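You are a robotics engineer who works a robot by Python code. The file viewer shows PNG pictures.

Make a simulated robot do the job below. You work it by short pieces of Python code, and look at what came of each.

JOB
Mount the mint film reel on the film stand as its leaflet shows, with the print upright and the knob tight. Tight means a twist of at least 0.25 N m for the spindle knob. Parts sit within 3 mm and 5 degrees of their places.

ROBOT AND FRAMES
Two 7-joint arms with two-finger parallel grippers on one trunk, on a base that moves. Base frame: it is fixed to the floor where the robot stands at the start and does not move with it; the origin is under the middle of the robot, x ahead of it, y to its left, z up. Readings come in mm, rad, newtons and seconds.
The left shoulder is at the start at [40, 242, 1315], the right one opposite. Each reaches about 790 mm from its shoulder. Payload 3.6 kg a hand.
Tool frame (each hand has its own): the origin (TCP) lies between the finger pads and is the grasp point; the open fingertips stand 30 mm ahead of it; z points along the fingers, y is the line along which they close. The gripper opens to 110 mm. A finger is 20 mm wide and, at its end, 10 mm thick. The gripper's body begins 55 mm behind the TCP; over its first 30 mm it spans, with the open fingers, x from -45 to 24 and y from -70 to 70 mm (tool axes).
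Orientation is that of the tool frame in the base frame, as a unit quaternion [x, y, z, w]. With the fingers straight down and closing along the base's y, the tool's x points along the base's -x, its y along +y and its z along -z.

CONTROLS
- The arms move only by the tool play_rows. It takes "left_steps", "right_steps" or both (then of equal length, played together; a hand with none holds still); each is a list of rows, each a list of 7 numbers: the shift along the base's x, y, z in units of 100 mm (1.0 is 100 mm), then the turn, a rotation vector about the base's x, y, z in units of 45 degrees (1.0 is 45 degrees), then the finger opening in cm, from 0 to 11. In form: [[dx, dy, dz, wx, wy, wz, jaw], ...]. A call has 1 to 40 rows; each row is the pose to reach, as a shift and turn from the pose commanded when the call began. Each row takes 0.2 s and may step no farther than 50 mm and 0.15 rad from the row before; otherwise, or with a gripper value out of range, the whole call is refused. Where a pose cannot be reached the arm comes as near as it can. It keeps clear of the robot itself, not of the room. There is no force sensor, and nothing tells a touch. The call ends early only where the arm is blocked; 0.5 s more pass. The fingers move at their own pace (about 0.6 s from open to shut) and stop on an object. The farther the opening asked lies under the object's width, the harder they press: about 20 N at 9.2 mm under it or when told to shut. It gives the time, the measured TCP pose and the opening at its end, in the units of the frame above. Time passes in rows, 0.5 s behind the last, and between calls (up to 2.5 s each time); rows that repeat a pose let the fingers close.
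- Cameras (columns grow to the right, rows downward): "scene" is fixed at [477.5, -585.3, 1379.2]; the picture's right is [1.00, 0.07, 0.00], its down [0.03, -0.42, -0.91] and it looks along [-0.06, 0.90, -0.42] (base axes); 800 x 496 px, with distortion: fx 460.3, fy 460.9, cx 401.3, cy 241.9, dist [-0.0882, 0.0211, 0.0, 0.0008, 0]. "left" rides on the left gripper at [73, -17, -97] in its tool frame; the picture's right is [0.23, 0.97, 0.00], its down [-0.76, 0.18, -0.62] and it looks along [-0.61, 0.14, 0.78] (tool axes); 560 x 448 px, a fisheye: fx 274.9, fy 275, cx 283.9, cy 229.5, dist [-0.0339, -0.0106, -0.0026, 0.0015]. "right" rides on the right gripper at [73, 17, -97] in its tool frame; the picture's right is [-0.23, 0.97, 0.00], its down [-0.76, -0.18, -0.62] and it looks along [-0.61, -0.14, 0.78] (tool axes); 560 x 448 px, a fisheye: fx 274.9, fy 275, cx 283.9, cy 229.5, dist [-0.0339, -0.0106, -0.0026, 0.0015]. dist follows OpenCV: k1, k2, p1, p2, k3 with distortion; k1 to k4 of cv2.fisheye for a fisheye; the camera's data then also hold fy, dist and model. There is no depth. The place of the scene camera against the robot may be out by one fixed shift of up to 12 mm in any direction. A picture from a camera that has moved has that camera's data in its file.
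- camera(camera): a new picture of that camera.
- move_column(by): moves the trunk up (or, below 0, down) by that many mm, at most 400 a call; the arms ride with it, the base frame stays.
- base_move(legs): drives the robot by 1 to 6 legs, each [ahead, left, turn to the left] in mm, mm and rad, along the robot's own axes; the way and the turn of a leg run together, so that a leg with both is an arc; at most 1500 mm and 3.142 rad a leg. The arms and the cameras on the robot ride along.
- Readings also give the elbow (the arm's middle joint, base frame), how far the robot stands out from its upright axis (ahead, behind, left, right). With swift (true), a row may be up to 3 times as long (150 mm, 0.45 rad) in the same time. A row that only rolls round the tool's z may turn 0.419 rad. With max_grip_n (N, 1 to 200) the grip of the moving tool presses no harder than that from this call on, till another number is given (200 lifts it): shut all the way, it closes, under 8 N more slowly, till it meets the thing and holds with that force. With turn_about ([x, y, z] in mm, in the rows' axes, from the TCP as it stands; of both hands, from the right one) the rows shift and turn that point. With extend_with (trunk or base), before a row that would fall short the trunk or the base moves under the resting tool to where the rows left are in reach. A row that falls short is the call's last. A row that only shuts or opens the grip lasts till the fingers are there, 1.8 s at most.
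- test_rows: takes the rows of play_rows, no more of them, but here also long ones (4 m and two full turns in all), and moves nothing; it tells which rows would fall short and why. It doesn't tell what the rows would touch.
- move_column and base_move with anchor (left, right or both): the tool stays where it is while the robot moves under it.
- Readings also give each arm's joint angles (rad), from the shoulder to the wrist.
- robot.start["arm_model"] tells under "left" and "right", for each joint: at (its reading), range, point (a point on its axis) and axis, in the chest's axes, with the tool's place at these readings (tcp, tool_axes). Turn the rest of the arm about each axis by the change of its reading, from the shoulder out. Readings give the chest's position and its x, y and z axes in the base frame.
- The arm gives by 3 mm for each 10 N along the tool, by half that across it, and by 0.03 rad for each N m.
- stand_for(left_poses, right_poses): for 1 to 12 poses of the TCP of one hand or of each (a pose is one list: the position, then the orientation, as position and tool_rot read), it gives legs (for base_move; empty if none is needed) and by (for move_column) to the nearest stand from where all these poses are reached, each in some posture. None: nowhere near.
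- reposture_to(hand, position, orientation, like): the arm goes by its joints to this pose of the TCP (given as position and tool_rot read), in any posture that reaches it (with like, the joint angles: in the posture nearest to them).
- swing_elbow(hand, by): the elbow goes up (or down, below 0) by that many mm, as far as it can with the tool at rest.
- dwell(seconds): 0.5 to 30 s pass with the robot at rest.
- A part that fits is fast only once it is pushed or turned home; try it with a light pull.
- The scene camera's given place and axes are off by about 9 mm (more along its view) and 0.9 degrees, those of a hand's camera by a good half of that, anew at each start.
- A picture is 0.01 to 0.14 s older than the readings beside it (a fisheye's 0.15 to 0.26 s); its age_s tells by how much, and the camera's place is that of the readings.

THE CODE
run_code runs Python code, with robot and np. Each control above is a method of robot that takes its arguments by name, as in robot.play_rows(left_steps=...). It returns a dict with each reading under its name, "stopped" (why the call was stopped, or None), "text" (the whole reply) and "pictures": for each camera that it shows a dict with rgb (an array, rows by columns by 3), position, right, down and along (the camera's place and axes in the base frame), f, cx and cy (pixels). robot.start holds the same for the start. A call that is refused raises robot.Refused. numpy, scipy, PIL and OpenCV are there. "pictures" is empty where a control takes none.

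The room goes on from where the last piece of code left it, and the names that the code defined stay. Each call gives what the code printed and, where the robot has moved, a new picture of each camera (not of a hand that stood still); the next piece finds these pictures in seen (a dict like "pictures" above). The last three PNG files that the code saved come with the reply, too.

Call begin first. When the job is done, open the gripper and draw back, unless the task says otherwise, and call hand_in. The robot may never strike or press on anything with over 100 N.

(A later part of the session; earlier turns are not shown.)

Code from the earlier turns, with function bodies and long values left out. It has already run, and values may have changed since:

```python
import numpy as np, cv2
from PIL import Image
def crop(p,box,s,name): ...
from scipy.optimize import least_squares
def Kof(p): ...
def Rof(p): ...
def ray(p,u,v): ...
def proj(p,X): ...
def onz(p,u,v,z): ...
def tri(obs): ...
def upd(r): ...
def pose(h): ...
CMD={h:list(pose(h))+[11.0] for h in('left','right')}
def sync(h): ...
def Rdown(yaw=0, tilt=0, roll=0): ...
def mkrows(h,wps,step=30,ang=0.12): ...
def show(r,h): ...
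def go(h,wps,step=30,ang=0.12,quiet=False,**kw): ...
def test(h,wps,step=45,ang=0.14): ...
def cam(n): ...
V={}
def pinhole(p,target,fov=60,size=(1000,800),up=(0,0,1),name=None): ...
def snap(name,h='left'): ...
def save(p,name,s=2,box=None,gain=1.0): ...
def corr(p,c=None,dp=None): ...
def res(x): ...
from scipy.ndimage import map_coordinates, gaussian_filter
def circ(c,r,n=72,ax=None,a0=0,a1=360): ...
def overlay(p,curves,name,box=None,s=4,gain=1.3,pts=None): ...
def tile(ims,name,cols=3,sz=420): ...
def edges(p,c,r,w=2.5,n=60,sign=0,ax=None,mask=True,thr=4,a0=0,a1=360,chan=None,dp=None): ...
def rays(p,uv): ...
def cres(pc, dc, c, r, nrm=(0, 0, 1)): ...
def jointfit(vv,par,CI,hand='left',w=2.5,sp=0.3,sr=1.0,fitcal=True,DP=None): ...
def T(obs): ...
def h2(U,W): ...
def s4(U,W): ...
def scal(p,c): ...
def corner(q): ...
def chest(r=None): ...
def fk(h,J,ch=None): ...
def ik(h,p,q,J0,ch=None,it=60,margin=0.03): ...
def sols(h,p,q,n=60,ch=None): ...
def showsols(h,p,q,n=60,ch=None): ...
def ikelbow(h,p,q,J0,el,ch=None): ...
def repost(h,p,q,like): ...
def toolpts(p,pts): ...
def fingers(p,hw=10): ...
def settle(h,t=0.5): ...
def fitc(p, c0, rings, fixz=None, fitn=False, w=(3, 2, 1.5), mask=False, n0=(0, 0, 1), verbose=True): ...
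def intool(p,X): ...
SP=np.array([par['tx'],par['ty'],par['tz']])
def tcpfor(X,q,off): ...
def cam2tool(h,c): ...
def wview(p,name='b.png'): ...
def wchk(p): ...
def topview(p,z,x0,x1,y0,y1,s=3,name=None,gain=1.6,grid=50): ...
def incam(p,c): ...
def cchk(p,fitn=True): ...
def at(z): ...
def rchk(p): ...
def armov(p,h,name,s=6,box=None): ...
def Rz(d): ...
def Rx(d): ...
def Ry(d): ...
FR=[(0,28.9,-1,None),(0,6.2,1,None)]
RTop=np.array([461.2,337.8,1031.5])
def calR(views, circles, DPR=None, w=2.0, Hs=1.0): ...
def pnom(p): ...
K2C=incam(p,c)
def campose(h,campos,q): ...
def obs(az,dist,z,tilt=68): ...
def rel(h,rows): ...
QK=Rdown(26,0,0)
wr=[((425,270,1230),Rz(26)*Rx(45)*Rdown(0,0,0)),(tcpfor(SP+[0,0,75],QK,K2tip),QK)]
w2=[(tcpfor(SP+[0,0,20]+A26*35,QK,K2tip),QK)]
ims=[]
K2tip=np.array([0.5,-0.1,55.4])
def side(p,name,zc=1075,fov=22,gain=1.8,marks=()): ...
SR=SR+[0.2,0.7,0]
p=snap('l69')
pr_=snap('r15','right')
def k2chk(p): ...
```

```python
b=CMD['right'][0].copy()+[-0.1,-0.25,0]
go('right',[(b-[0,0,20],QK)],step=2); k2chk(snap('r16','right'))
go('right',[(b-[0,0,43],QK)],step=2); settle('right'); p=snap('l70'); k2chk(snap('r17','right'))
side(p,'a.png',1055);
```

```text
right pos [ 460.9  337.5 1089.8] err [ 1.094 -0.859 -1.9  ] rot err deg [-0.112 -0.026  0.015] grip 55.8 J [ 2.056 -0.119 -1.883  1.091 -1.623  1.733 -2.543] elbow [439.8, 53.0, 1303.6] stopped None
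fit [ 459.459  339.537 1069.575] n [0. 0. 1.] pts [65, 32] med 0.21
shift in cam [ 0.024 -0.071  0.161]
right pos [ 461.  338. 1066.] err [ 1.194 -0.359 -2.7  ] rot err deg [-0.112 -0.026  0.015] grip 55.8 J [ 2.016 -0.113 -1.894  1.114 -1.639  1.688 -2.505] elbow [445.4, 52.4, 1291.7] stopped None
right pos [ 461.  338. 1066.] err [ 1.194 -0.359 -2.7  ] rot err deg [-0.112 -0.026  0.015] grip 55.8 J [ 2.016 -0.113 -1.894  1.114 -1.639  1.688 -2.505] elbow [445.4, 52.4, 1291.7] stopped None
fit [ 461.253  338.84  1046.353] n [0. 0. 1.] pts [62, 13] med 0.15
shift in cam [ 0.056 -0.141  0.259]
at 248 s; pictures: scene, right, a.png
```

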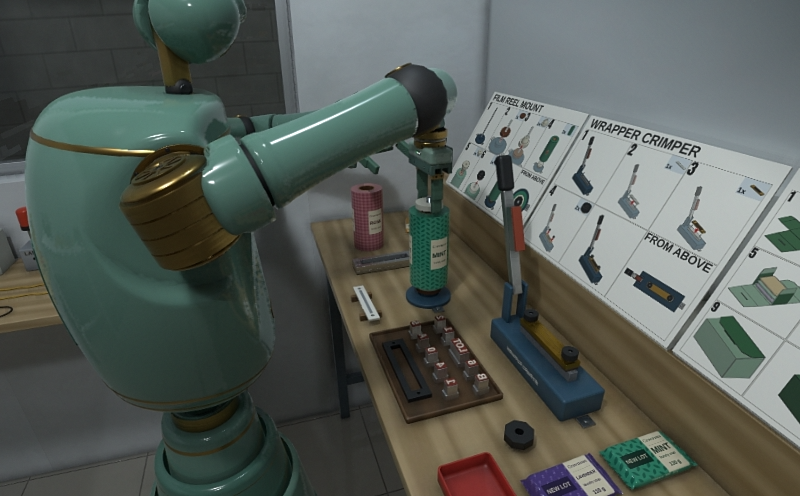

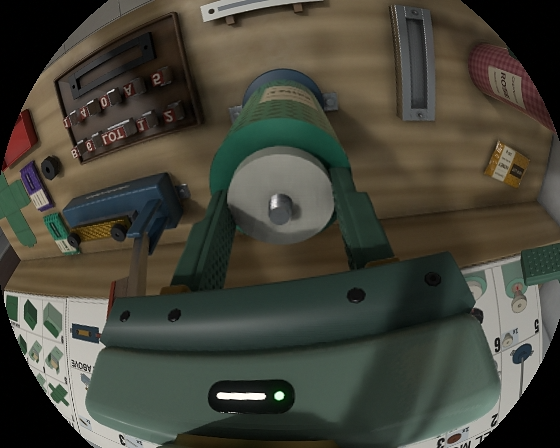

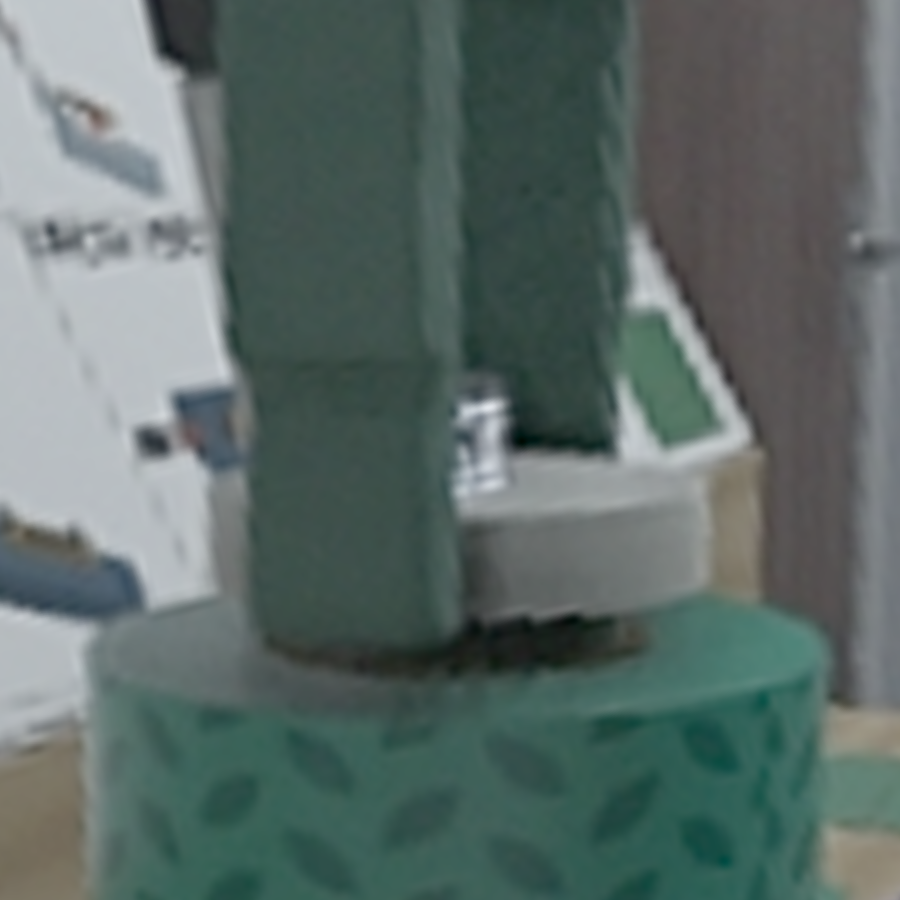

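```python
go('right',[(b-[0,0,49.2],QK)],step=1.2); settle('right'); p=snap('l71'); k2chk(snap('r18','right'))
go('right',[(None,None,6.4),(None,None,7.2),(None,None,7.2)]); settle('right'); k2chk(snap('r19','right'))
go('right',[(b-[0,0,35],QK),(b+[0,0,25],QK)],step=10); settle('right'); p2_=snap('l72'); snap('r20','right')
tile([side(p,None,1050)[1],side(p2_,None,1050)[1]],'a.png',2,750)
```

```text
right pos [ 460.6  338.9 1061. ] err [ 0.794  0.541 -1.5  ] rot err deg [-0.112 -0.026  0.015] grip 55.8 J [ 2.005 -0.113 -1.897  1.117 -1.642  1.677 -2.498] elbow [446.6, 51.1, 1289.4] stopped None
right pos [ 460.6  338.9 1061. ] err [ 0.794  0.541 -1.5  ] rot err deg [-0.112 -0.026  0.015] grip 55.8 J [ 2.005 -0.113 -1.897  1.117 -1.642  1.677 -2.498] elbow [446.6, 51.1, 1289.4] stopped None
fit [ 459.972  337.97  1041.452] n [0. 0. 1.] pts [61, 15] med 0.21
shift in cam [ 0.05  -0.098  0.081]
right pos [ 460.7  339.1 1061. ] err [ 0.894  0.741 -1.5  ] rot err deg [-0.112 -0.026  0.015] grip 71.8 J [ 2.005 -0.113 -1.897  1.115 -1.642  1.677 -2.499] elbow [446.6, 51.1, 1289.4] stopped None
right pos [ 460.7  339.1 1061. ] err [ 0.894  0.741 -1.5  ] rot err deg [-0.112 -0.026  0.015] grip 71.8 J [ 2.005 -0.113 -1.895  1.115 -1.642  1.676 -2.499] elbow [446.6, 51.1, 1289.4] stopped None
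fit [ 460.038  337.869 1040.392] n [0. 0. 1.] pts [71, 19] med 0.14
shift in cam [-0.271 -0.795  0.803]
right pos [ 459.7  340.  1135.4] err [-0.106  1.641 -1.3  ] rot err deg [-0.112 -0.026  0.015] grip 72.0 J [ 2.138 -0.136 -1.873  1.026 -1.592  1.831 -2.632] elbow [427.8, 51.6, 1327.2] stopped None
right pos [ 460.  340. 1135.] err [ 0.194  1.641 -1.7  ] rot err deg [-0.112 -0.026  0.015] grip 72.0 J [ 2.136 -0.136 -1.873  1.026 -1.593  1.831 -2.632] elbow [427.8, 51.6, 1327.2] stopped None
at 253 s; pictures: scene, right, a.png
```

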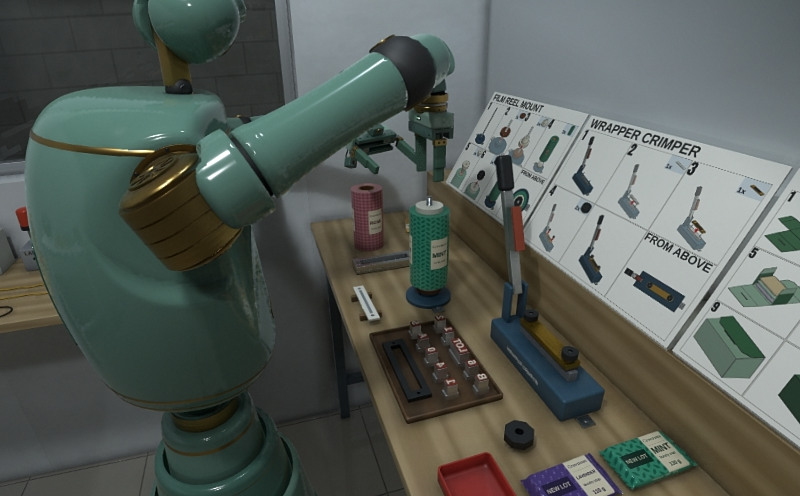

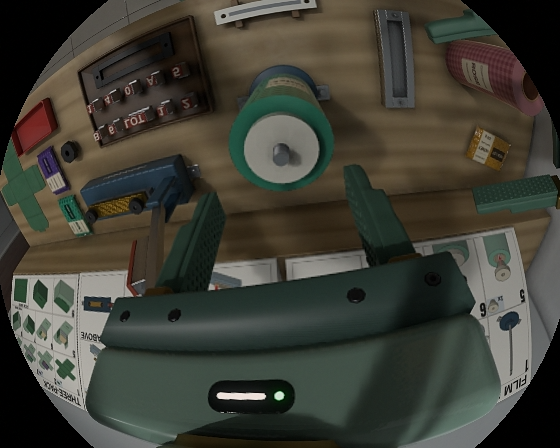

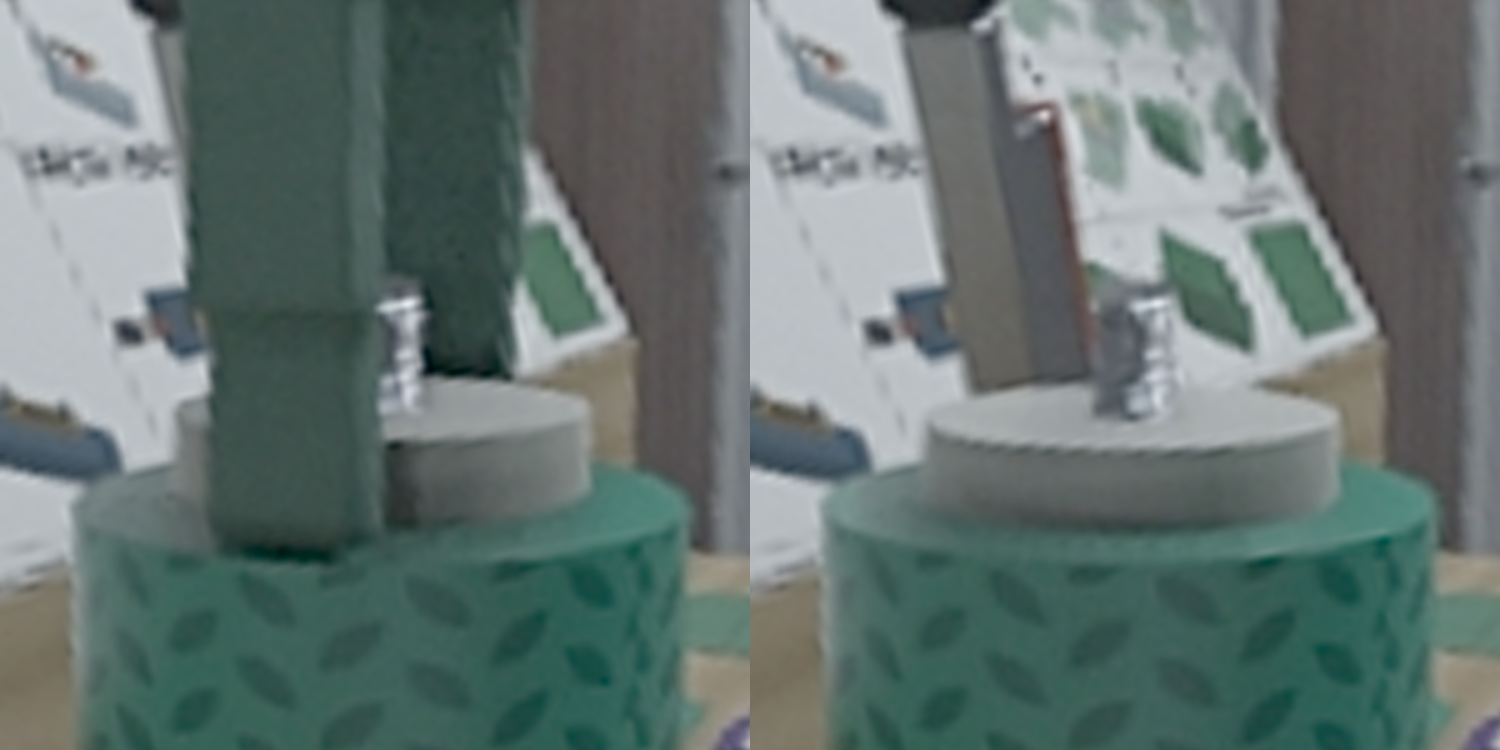

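```python
QN=Rdown(22,0,0)
wr=[((455,300,1170),QK),((450,120,1160),QK),((560,-50,1050),QN),((590,-75,960),QN)]
r=test('right',wr+[((601,-70,852),QN)])
if 'every row' in r['text']:
    go('right',wr[:3],step=25); settle('right'); snap('r21','right')
    go('right',wr[3:],step=20); settle('right'); p=snap('r22','right')
    uv=proj(corr(p),[601,-70,838]); print(uv); save(p,'a.png',10,(int(uv[0])-45,int(uv[1])-45,int(uv[0])+45,int(uv[1])+45),2.0)
```

```text
every row is in reach
right pos [ 560.8  -51.5 1049.2] err [ 0.8 -1.5 -0.8] rot err deg [ 0.156 -0.203 -0.099] grip 72.0 J [ 2.278  1.129 -2.159  2.04  -1.899  1.693 -2.749] elbow [454.4, -320.3, 1277.3] stopped None
right pos [ 560.3  -51.6 1049.5] err [ 0.3 -1.6 -0.5] rot err deg [ 0.178 -0.316 -0.099] grip 72.0 J [ 2.279  1.129 -2.159  2.044 -1.901  1.695 -2.747] elbow [452.0, -314.4, 1279.9] stopped None
right pos [590.  -73.9 960.3] err [0.  1.1 0.3] rot err deg [ 0.022 -0.112 -0.099] grip 72.0 J [ 2.063  1.136 -2.222  1.915 -1.948  1.447 -2.754] elbow [461.9, -312.4, 1248.4] stopped None
right pos [590.  -73.9 960.4] err [0.  1.1 0.4] rot err deg [ 0.022 -0.112 -0.099] grip 72.0 J [ 2.063  1.136 -2.222  1.915 -1.948  1.447 -2.754] elbow [461.9, -312.4, 1248.4] stopped None
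[282.579 149.065]
at 261 s; pictures: scene, right, a.png
```

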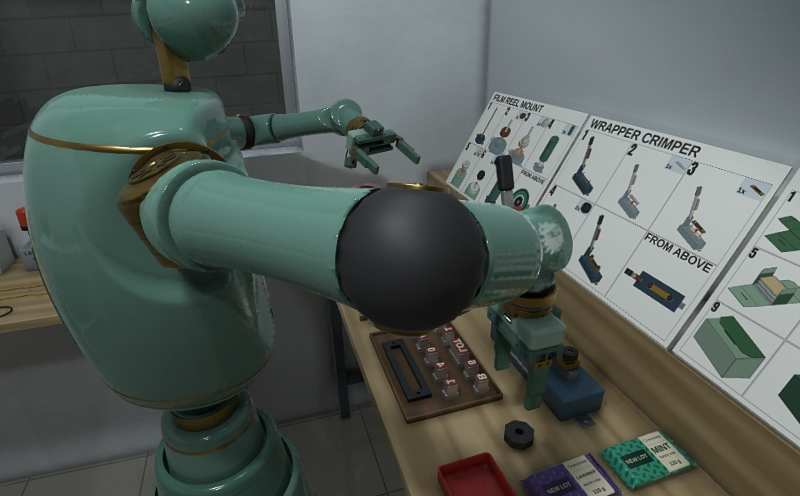

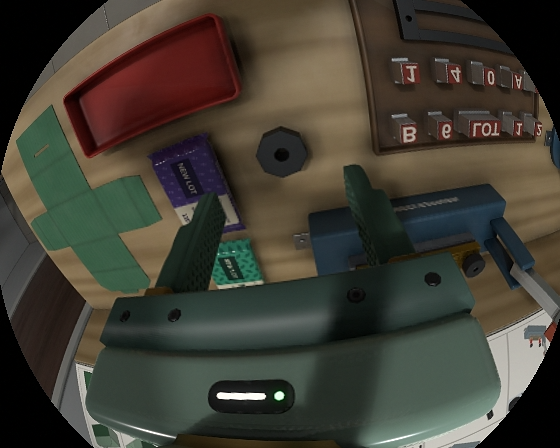

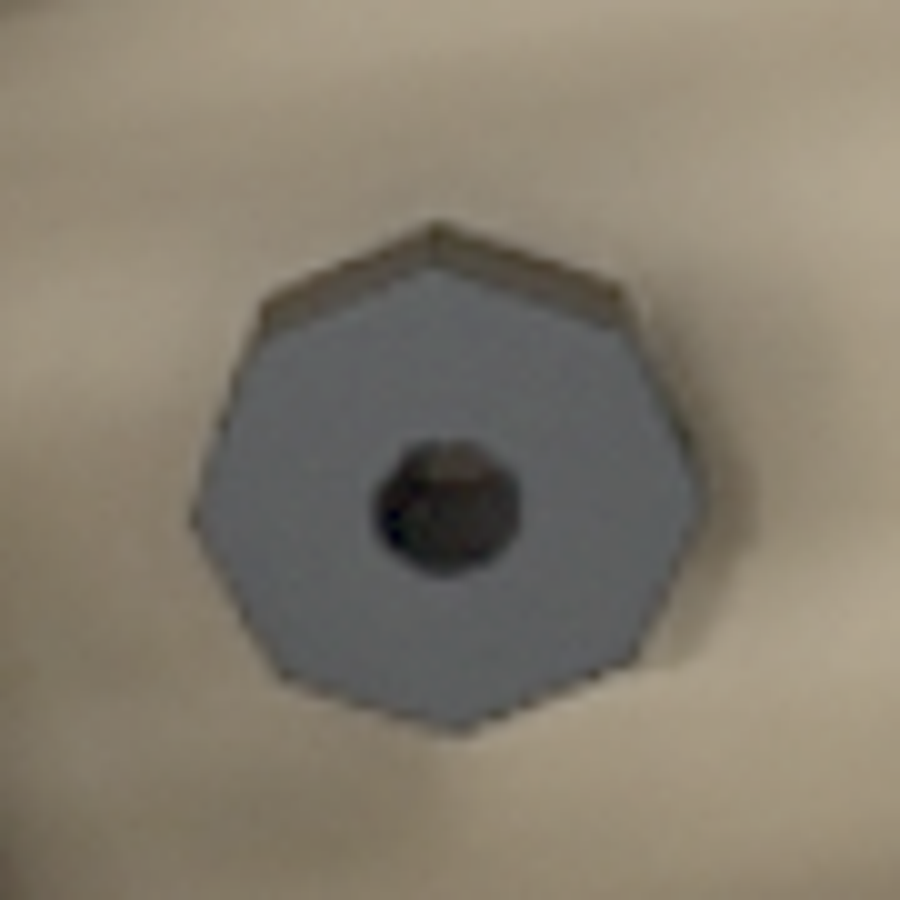

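```python
def octv(c,R_,a): t=np.radians(a+45*np.arange(8)); return np.array(c)+np.c_[np.cos(t),np.sin(t),0*t]*R_
def octpts(c,R_,a,m=7,lo=.15):
    v=octv(c,R_,a); return np.vstack([v[i]+(v[(i+1)%8]-v[i])*np.linspace(lo,1-lo,m)[:,None] for i in range(8)])
p=V['r22']; pc=corr(p)
tv=[(437,265),(622,330),(705,485),(636,660),(455,733),(280,678),(193,520),(262,335)]; bv=[(436,222),(620,290),(262,300)]
cv_=lambda U:((U[0]+.5)/10-.5+237,(U[1]+.5)/10-.5+104)
Bv=np.array([onz(pc,*cv_(u),821) for u in bv])
for h_ in(12,14,16,18,20):
    Tv=np.array([onz(pc,*cv_(u),821+h_) for u in tv]); print(h_,(Tv[[0,1,7]]-Bv)[:,:2].mean(0),Tv.mean(0),np.linalg.norm(Tv-Tv.mean(0),axis=1).mean())
an=np.degrees(np.arctan2(*(Tv-Tv.mean(0))[:,[1,0]].T)); print(an, an%45)
topview(p,821,520,720,-200,60,3.5,'a.png');
```

```text
12 [-0.274  0.18 ] [607.884 -69.953 833.   ] 23.199388439557044
14 [-0.957  0.09 ] [607.04  -70.075 835.   ] 22.996668662935406
16 [-1.639  0.001] [606.196 -70.197 837.   ] 22.79394888631375
18 [-2.322 -0.089] [605.353 -70.319 839.   ] 22.591229109692136
20 [-3.005 -0.178] [604.509 -70.441 841.   ] 22.388509333070488
[-168.263  147.59   104.539   56.989   10.702  -32.21   -77.18  -126.096] [11.737 12.59  14.539 11.989 10.702 12.79  12.82   8.904]
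at 261 s; pictures: a.png
```

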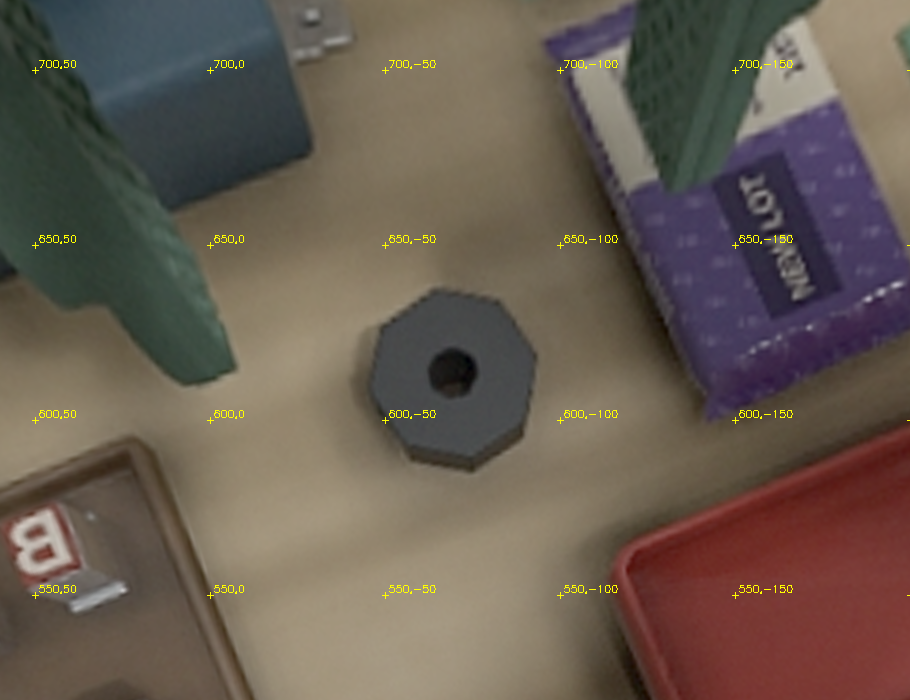

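```python
def fitoct(p,c0,R0,a0,fixz=None,fixR=False,w=(3,2,1.5),hole=None,verbose=True,skip=None):
    pc=corr(p); img=gaussian_filter(p['rgb'].astype(float),(0.6,0.6,0)); c=np.array(c0,float); R_=R0; a=a0
    for ww in w:
        v=octv(c,R_,a); E=[]
        for i in range(8):
            if skip and skip(a+45*i+22.5): continue
            P0=v[i]+(v[(i+1)%8]-v[i])*np.linspace(.15,.85,9)[:,None]; u=proj(pc,P0); t=u[-1]-u[0]; nn=np.array([t[1],-t[0]])/np.linalg.norm(t); ss=np.arange(-ww-.5,ww+.51,.25)
            for q0 in u:
                q=q0+ss[:,None]*nn; pr=np.stack([map_coordinates(img[...,k],[q[:,1],q[:,0]],order=1) for k in range(3)],1)
                gm=np.linalg.norm(pr[4:]-pr[:-4],axis=1); sm=ss[2:-2]; j=np.argmax(gm)
                if j==0 or j==len(gm)-1 or gm[j]<3: continue
                lo,hi=max(j-3,0),min(j+4,len(gm)); wt=np.maximum(gm[lo:hi]-.6*gm[j],0); E.append((i,q0+nn*(wt*sm[lo:hi]).sum()/wt.sum()))
        I=np.array([e[0] for e in E]); U=np.array([e[1] for e in E]); D=rays(p,U)@Rof(pc).T; o=np.array(pc['position'])
        eh=edges(p,c,hole,ww,32,0,None,False,3) if hole else np.zeros((0,2))
        def un(x): return np.array([x[0],x[1],fixz if fixz is not None else x[2]]),(R0 if fixR else x[3]),x[4]
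        def f(x):
            cc,RR,aa=un(x); t=(cc[2]-o[2])/D[:,2]; Q=o+D*t[:,None]-cc; an=np.radians(aa+22.5+45*I)
            z=(Q[:,0]*np.cos(an)+Q[:,1]*np.sin(an)-RR*np.cos(np.pi/8))*pc['f']/t
            return np.r_[z,cres(pc,rays(p,eh),cc,hole) if len(eh) else [],1e-3*(x-np.r_[c,R_,a])]
        s=least_squares(f,np.r_[c,R_,a],loss='cauchy',f_scale=.3); c,R_,a=un(s.x)
    if verbose: print('oct',c,'R',round(R_,2),'ang',round(a,2),'n',len(U),'med',np.median(np.abs(s.fun[:-5])).round(2))
    return c,R_,a,np.vstack([U,eh])
QG=Rdown(-10.5,0,0); KN=np.array([607.3,-70,835.])
go('right',[((605,-70,930),QG,5.8),((607.3,-70,892),QG)],step=15); settle('right'); p=snap('r23','right')
for v in('r21','r22','r23'):
    for z in(833,837): c,R_,a,e=fitoct(V[v],KN,23,12,fixz=z,hole=6.4)
overlay(p,[octpts(c,R_,a),circ(c,6.4,24),octpts([c[0],c[1],821],R_,a)],'a.png',s=10,gain=2,pts=e);
```

```text
right pos [607.8 -68.  891.1] err [ 0.5  2.  -0.9] rot err deg [-0.332  0.146 -0.169] grip 58.1 J [ 1.817  1.058 -2.15   1.761 -1.963  1.293 -2.161] elbow [478.8, -290.0, 1215.1] stopped None
right pos [607.7 -68.  891.5] err [ 0.4  2.  -0.5] rot err deg [-0.218  0.135 -0.169] grip 58.1 J [ 1.817  1.058 -2.15   1.761 -1.963  1.293 -2.161] elbow [478.8, -290.0, 1215.1] stopped None
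oct [607.385 -70.904 833.   ] R 23.51 ang 11.95 n 59 med 0.14
oct [605.759 -70.781 837.   ] R 23.21 ang 11.84 n 59 med 0.14
oct [608.858 -70.174 833.   ] R 23.47 ang 11.58 n 72 med 0.17
oct [607.125 -70.354 837.   ] R 23.09 ang 11.61 n 70 med 0.17
oct [608.123 -72.402 833.   ] R 23.71 ang 11.56 n 63 med 0.29
oct [606.263 -71.439 837.   ] R 23.11 ang 11.5 n 63 med 0.23
at 264 s; pictures: scene, right, a.png
```

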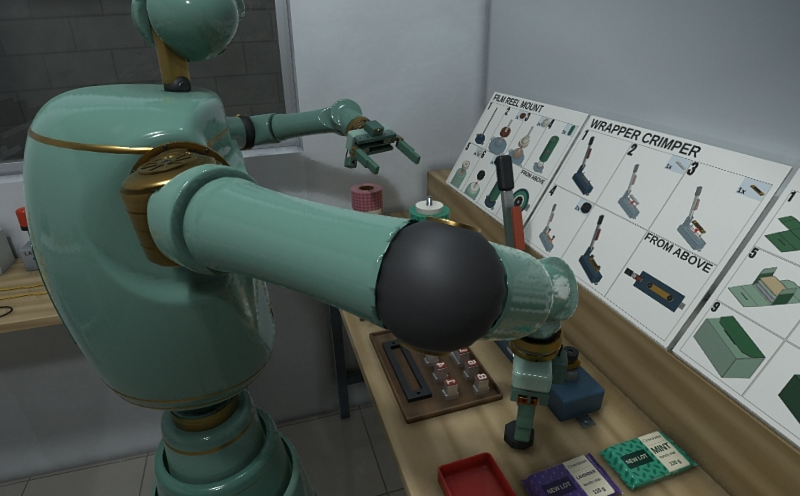

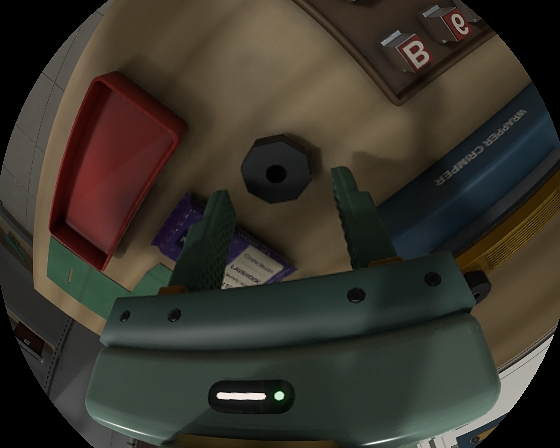

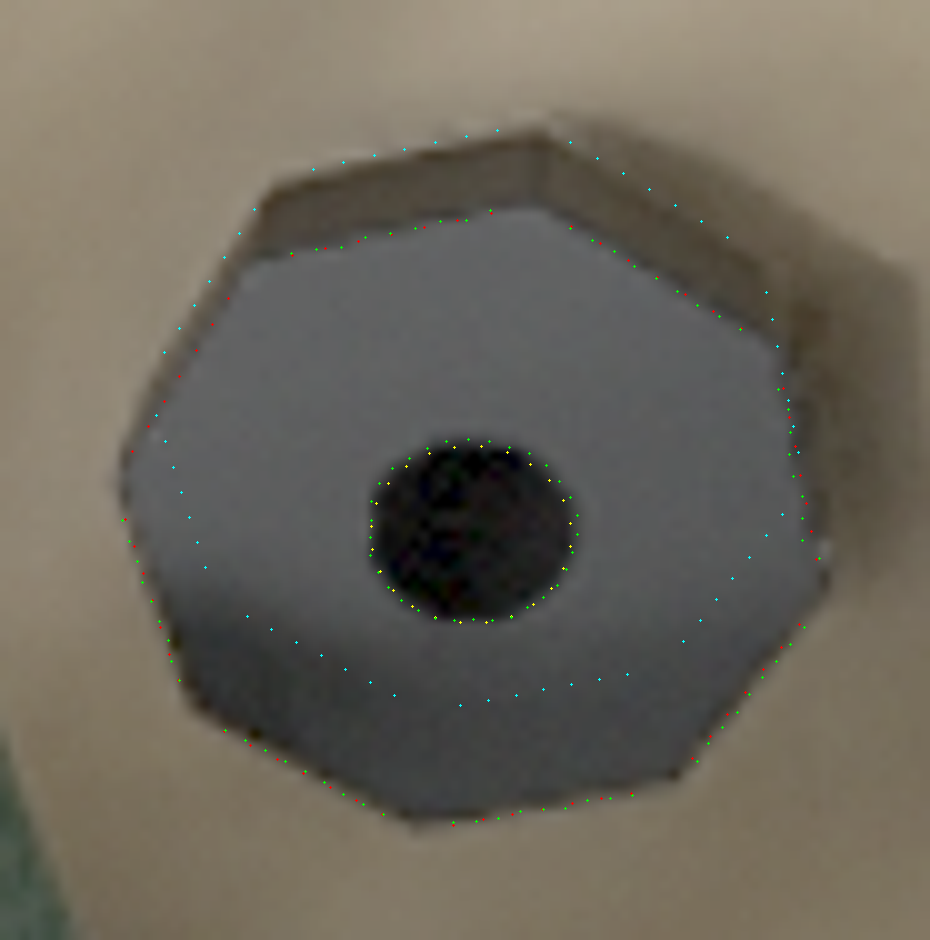

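```python
QG=Rdown(-10.9,0,0); pk=np.array([606.3,-71.8,854.8])
go('right',[(pk+[0,0,8],QG)],step=10,quiet=True); go('right',[(pk,QG)],step=3); settle('right'); p=snap('r24','right')
c,R_,a,e=fitoct(p,[606.4,-71,837.5],23.1,11.6,fixR=True,hole=6.6); print(cam2tool('right',incam(p,c)))
go('right',[(None,None,4.8),(None,None,4.8)],quiet=True); go('right',[(None,None,0)]*3,max_grip_n=20); settle('right'); p=snap('r25','right')
c,R_,a,e=fitoct(p,c,23.1,a,fixR=True,hole=6.6); print(cam2tool('right',incam(p,c)))
go('right',[(pk+[0,0,40],QG)],step=8); settle('right'); p=snap('r26','right')
c,R_,a,e=fitoct(p,c+[0,0,40],23.1,a,fixR=True,hole=6.6); KC=incam(p,c); KT=cam2tool('right',KC); print(KT)
overlay(p,[octpts(c,R_,a),circ(c,6.6,24)],'a.png',s=8,gain=2,pts=e);
```

```text
right pos [607.6 -72.  853.4] err [ 1.3 -0.2 -1.4] rot err deg [-0.206  0.25  -0.122] grip 58.1 J [ 1.716  1.028 -2.145  1.709 -1.974  1.199 -2.115] elbow [483.5, -284.6, 1199.1] stopped None
right pos [607.7 -71.9 853.4] err [ 1.4 -0.1 -1.4] rot err deg [-0.206  0.25  -0.122] grip 58.1 J [ 1.716  1.028 -2.145  1.709 -1.974  1.199 -2.115] elbow [483.5, -284.6, 1199.1] stopped None
oct [607.593 -72.751 837.401] R 23.1 ang 11.49 n 70 med 0.25
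[ 0.136 -1.492 16.727]
right pos [606.6 -70.  854.3] err [ 0.3  1.8 -0.5] rot err deg [-0.206  0.25  -0.122] grip 44.5 J [ 1.716  1.026 -2.143  1.707 -1.972  1.201 -2.115] elbow [483.5, -284.6, 1199.1] stopped None
right pos [606.7 -70.  854.3] err [ 0.4  1.8 -0.5] rot err deg [-0.206  0.25  -0.122] grip 44.5 J [ 1.716  1.026 -2.143  1.707 -1.974  1.201 -2.115] elbow [483.9, -285.2, 1198.1] stopped None
oct [605.628 -70.009 837.212] R 23.1 ang 11.77 n 62 med 0.21
[ 0.363 -0.601 17.436]
right pos [607.9 -71.3 894.3] err [ 1.6  0.5 -0.5] rot err deg [-0.206  0.25  -0.122] grip 44.5 J [ 1.857  1.066 -2.18   1.778 -1.953  1.293 -2.152] elbow [479.3, -291.0, 1215.9] stopped None
right pos [608.1 -71.2 893.9] err [ 1.8  0.6 -0.9] rot err deg [-0.206  0.25  -0.122] grip 44.5 J [ 1.855  1.065 -2.18   1.777 -1.953  1.292 -2.152] elbow [478.2, -292.4, 1215.4] stopped None
oct [607.078 -70.711 876.853] R 23.1 ang 11.5 n 66 med 0.28
[ 0.475 -0.459 17.31 ]
at 270 s; pictures: scene, right, a.png
```

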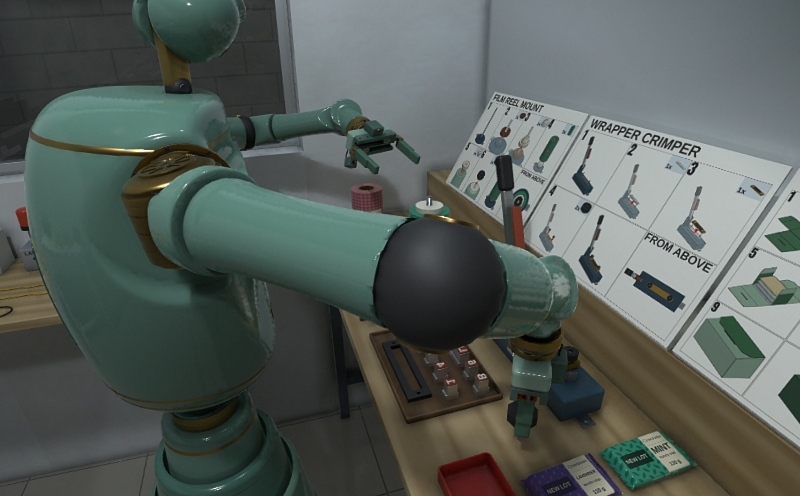

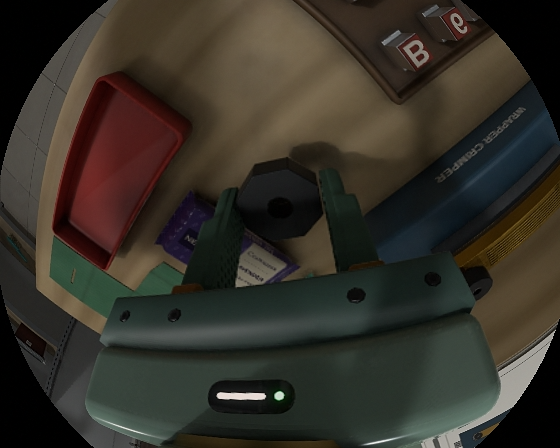

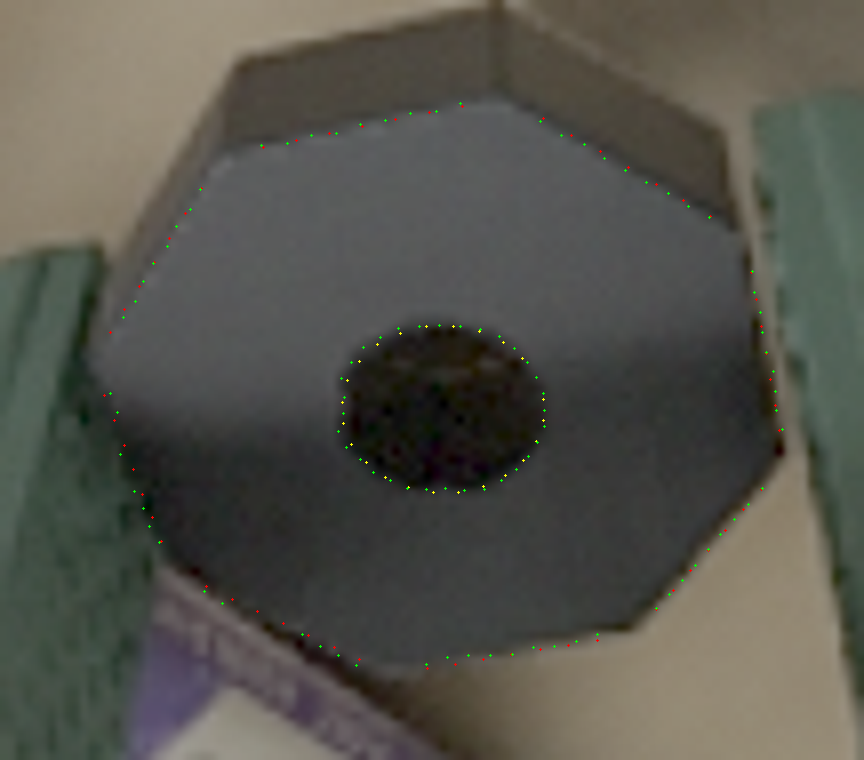

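```python
KB=np.array([0.4,-0.4,32.3])
wr=[((590,-72,980),QG),((540,-40,1070),Rdown(10,0,0)),((450,120,1150),QK),((455,290,1150),QK),(tcpfor(SR+[0,0,35],QK,KB),QK)]
r=test('right',wr)
if 'every row' in r['text']:
    go('right',wr,step=22); go('right',[(tcpfor(SR+[0,0,5],QK,KB),QK)],step=5); settle('right'); p=snap('l73'); pr_=snap('r27','right')
    side(p,'a.png',1065); save(cam('scene'),'b.png',12,(400,160,460,230),1.5)
```

```text
every row is in reach
right pos [ 459.5  340.6 1127.6] err [-0.184  1.765 -2.   ] rot err deg [-0.112 -0.026  0.015] grip 44.5 J [ 2.122 -0.136 -1.866  1.03  -1.607  1.822 -2.62 ] elbow [430.7, 53.5, 1323.1] stopped None
right pos [ 460.1  339.4 1097.3] err [ 0.416  0.565 -2.3  ] rot err deg [-0.112 -0.026  0.015] grip 44.5 J [ 2.07  -0.124 -1.874  1.075 -1.625  1.758 -2.56 ] elbow [437.3, 53.9, 1306.4] stopped None
right pos [ 460.1  339.4 1097.3] err [ 0.416  0.565 -2.3  ] rot err deg [-0.112 -0.026  0.015] grip 44.5 J [ 2.07  -0.124 -1.874  1.073 -1.625  1.758 -2.562] elbow [437.3, 53.9, 1306.4] stopped None
at 279 s; pictures: scene, right, a.png, b.png
```

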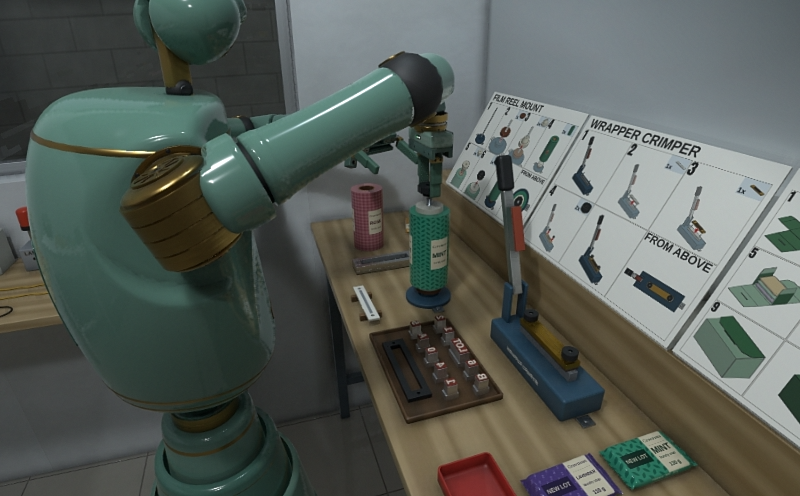

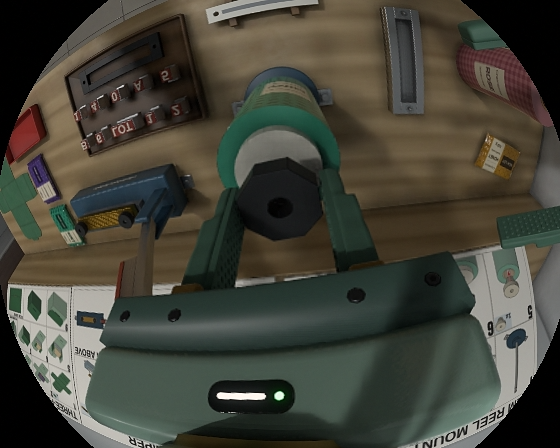

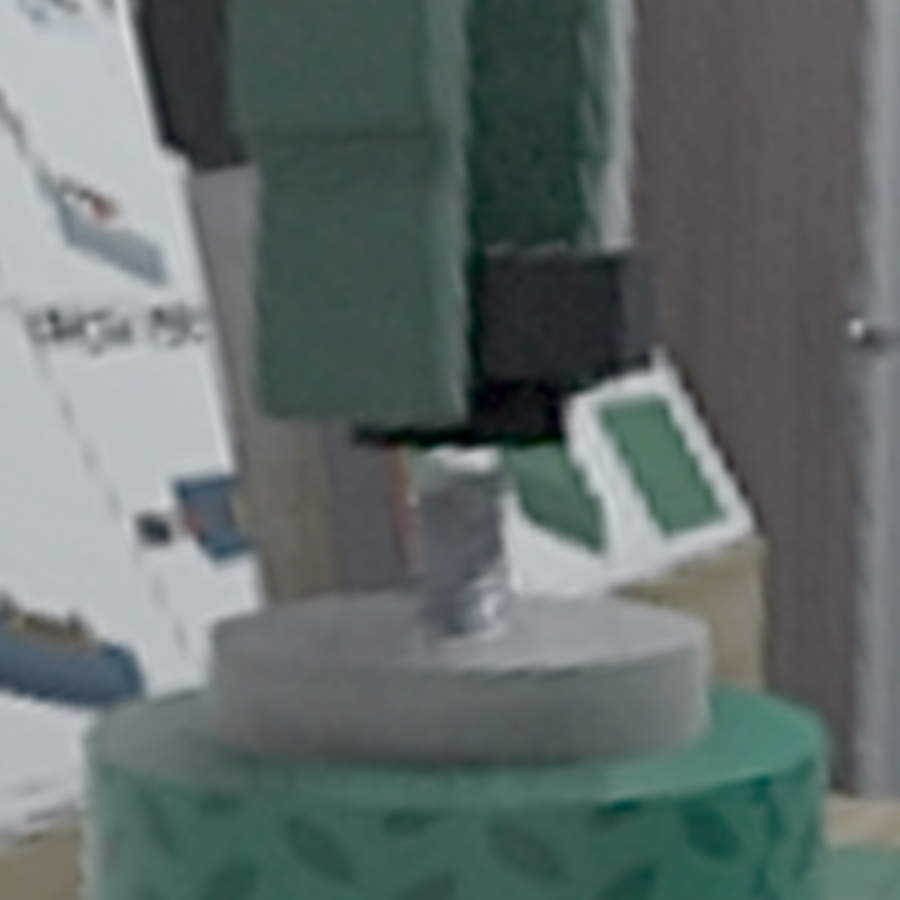

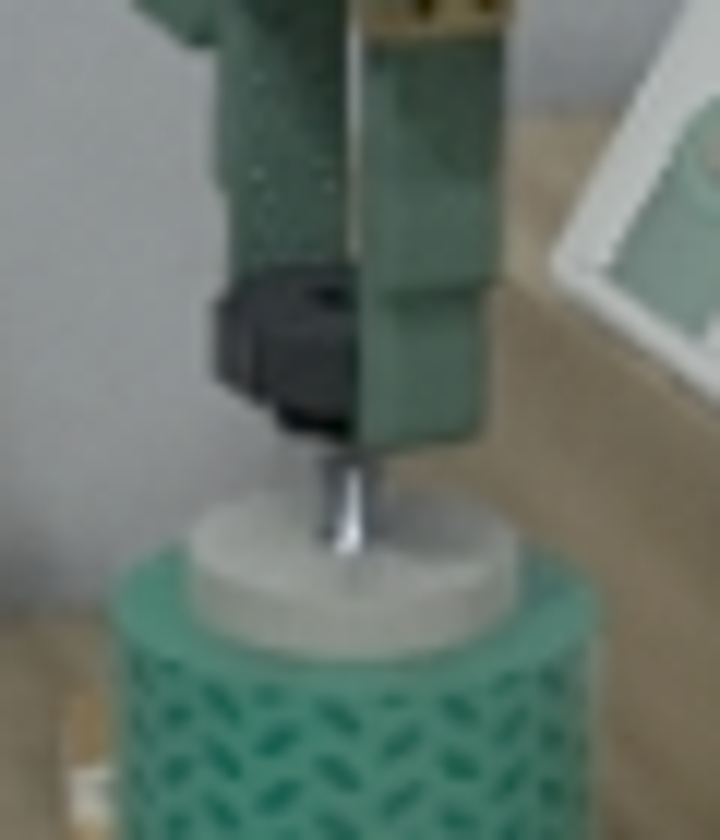

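```python
pos0=CMD['right'][0].copy()+[0,0,3]
r=test('right',[(pos0,Rdown(y,0,0)) for y in(26,-64,-154,-244,-280)],ang=0.14)
# clearance of the left hand from the spindle axis
pl,ql=pose('left'); 
for pt in([10,65,30],[10,-65,30],[-10,65,30],[-24,70,-55],[-45,20,-60],[-24,-70,-55]):
    w_=pl+ql.apply(pt); print(pt,np.linalg.norm((w_-SP)[:2]).round(),w_[2].round())
ims=[]
if 'every row' in r['text']:
    for i,y in enumerate((26,-64,-154,-244)):
        r=go('right',[(pos0,Rdown(y,0,0))],ang=0.14); upd(robot.dwell(seconds=.5)); p=snap('lk%d'%i); snap('rk%d'%i,'right'); ims.append(side(p,None,1070,16)[1])
        if r['stopped']: break
    tile(ims,'a.png',2,750)
```

```text
every row is in reach
[10, 65, 30] 144.0 1091.0
[10, -65, 30] 130.0 1091.0
[-10, 65, 30] 138.0 1110.0
[-24, 70, -55] 204.0 1155.0
[-45, 20, -60] 186.0 1176.0
[-24, -70, -55] 194.0 1154.0
right pos [ 460.2  339.4 1102.1] err [ 0.516  0.565 -0.5  ] rot err deg [-0.112 -0.026  0.015] grip 44.5 J [ 2.077 -0.124 -1.873  1.072 -1.621  1.766 -2.567] elbow [437.0, 53.7, 1309.2] stopped None
right pos [ 460.5  339.4 1101.2] err [ 0.816  0.565 -1.4  ] rot err deg [-0.036  0.158 -0.011] grip 44.5 J [ 2.07  -0.117 -1.857  1.075 -1.639  1.775 -0.998] elbow [438.8, 49.4, 1309.6] stopped None
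right pos [ 460.6  339.1 1101.1] err [ 0.916  0.265 -1.5  ] rot err deg [-0.052  0.223 -0.122] grip 44.5 J [ 2.054 -0.119 -1.84   1.066 -1.667  1.794  0.567] elbow [437.9, 49.7, 1304.6] stopped None
right pos [ 459.   340.8 1100.8] err [-0.684  1.965 -1.8  ] rot err deg [-0.134  0.219  0.086] grip 44.5 J [ 2.039 -0.115 -1.81   1.066 -1.71   1.819  2.135] elbow [440.7, 50.0, 1301.3] stopped None
at 290 s; pictures: scene, right, a.png
```

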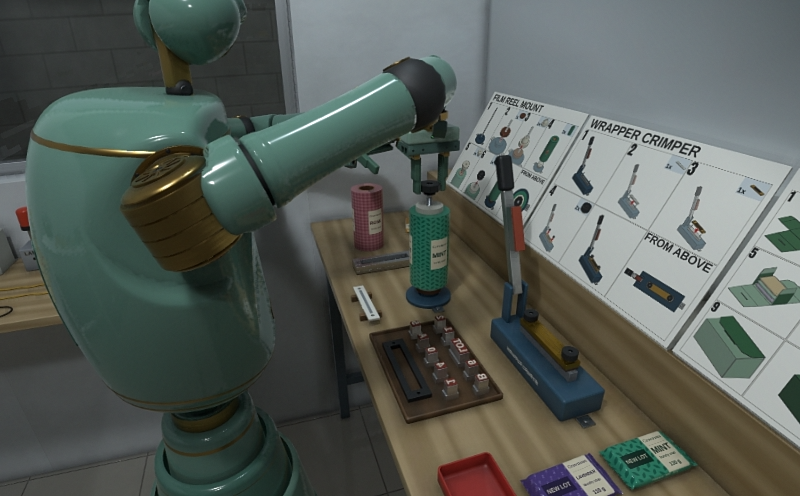

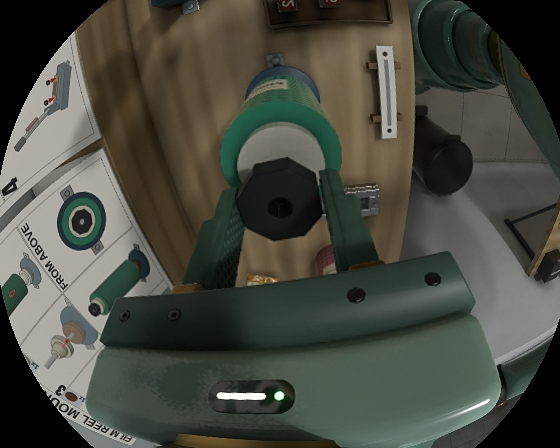

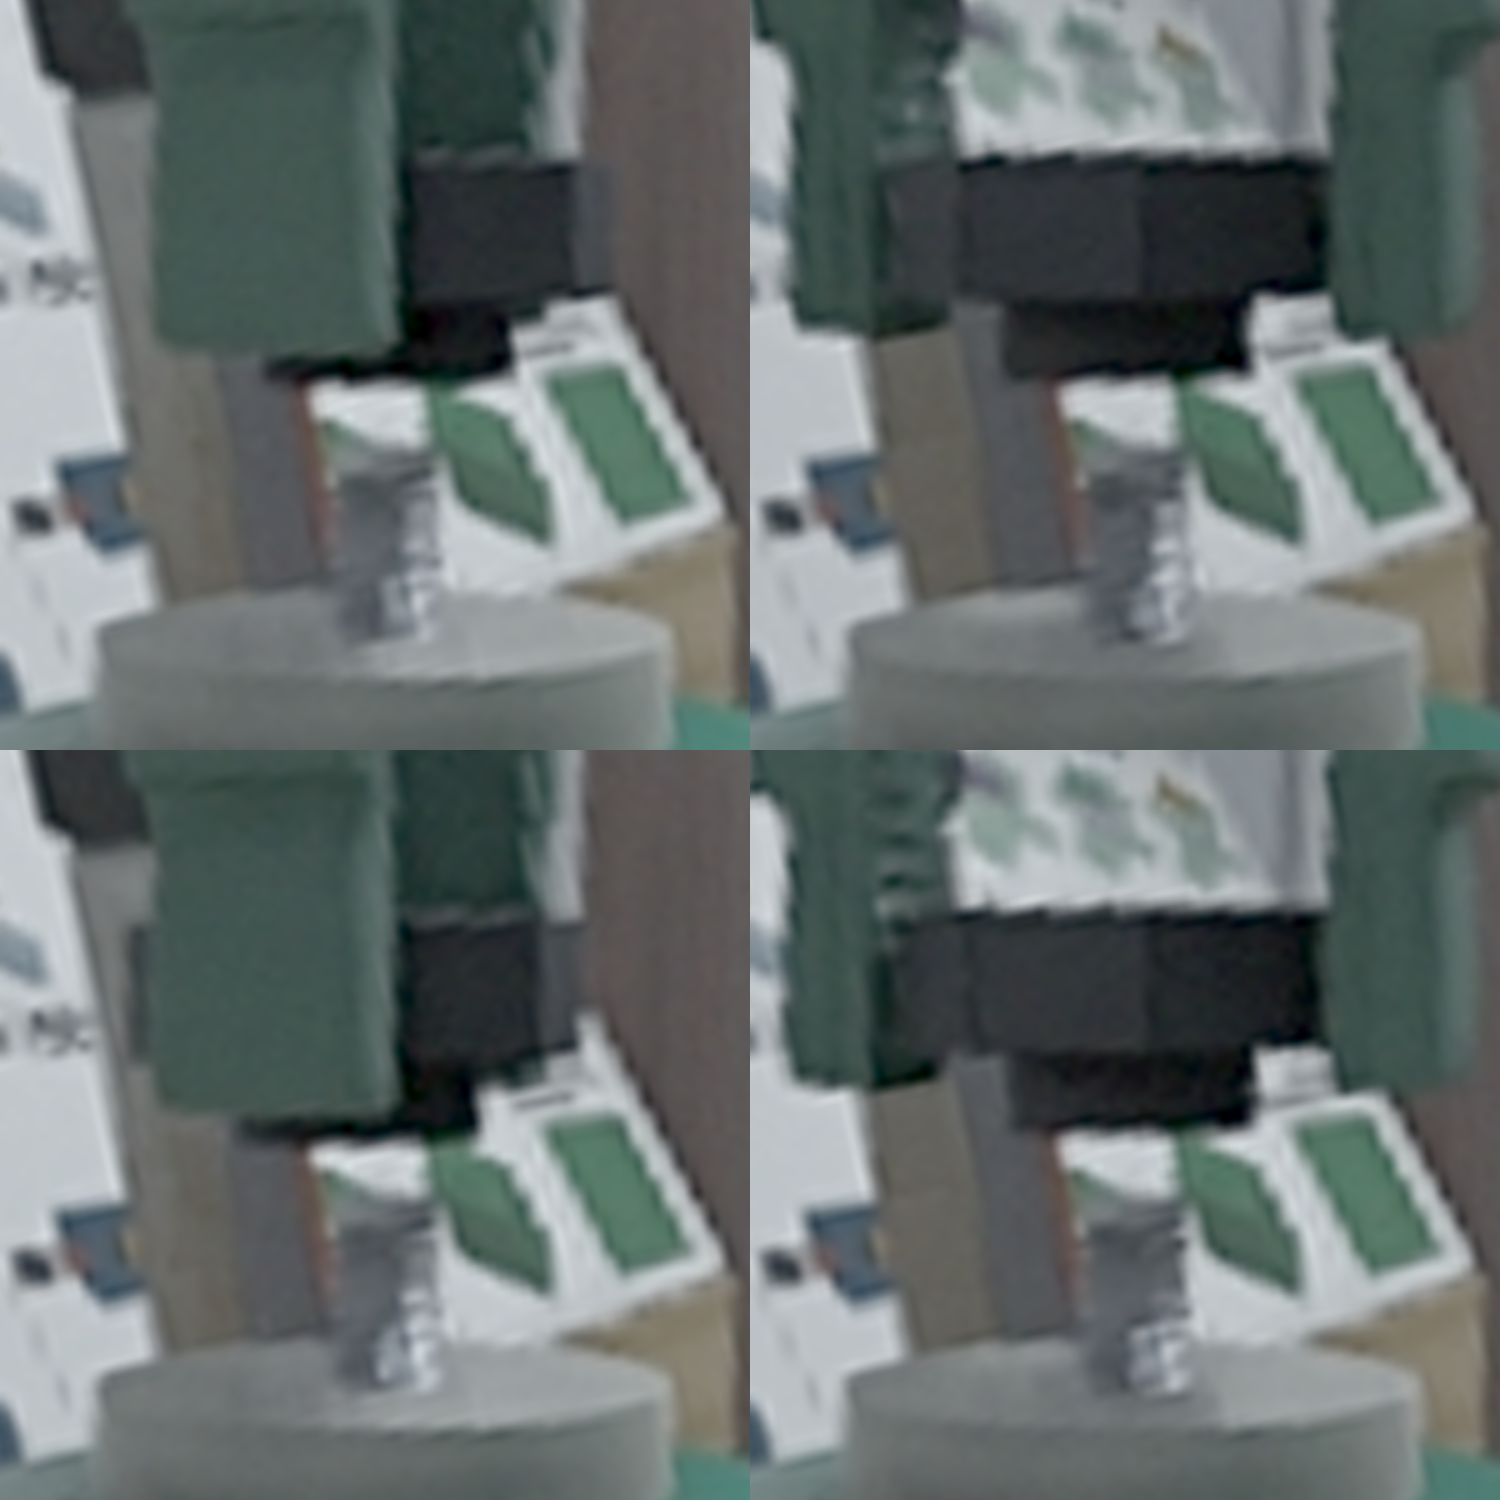

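```python
ims=[]; D=[]
for i,y in enumerate((26,-64,-154,-244)):
    p=V['rk%d'%i]; p=dict(p); p['tcp']=pos0.copy(); p['q']=Rdown(y,0,0); pn=pnom(p)
    az=y+180+(-14)
    c,_,e=fitc(pn,[SR[0],SR[1],1042.5],[(0,28.9,-1,None,az-70,az+70)],fixz=1042.5,w=(4,2.5,1.5),verbose=False)
    c2,_,e2=fitc(pn,[SR[0],SR[1],1032.5],[(0,42.7,0,None,az-80,az+80)],fixz=1032.5,w=(4,2.5,1.5),verbose=False)
    print(y,c-pos0,c2-pos0); D.append(np.r_[(c-pos0)[:2],(c2-pos0)[:2]])
    ims.append(overlay(pn,[circ(c,28.9),circ(c2,42.7)],None,(210,90,350,230),5,1.5,np.vstack([e,e2])))
print(np.mean(D,0),pos0); tile(ims,'a.png',2,600)
```

```text
26 [ -0.603  -2.181 -60.1  ] [  0.022  -2.485 -70.1  ]
-64 [  0.344   0.54  -60.1  ] [  0.43   -0.157 -70.1  ]
-154 [  0.823  -0.877 -60.1  ] [  1.24   -1.408 -70.1  ]
-244 [  1.15   -2.464 -60.1  ] [  1.757  -2.593 -70.1  ]
[ 0.428 -1.245  0.862 -1.661] [ 459.684  338.835 1102.6  ]
at 290 s; pictures: a.png
```

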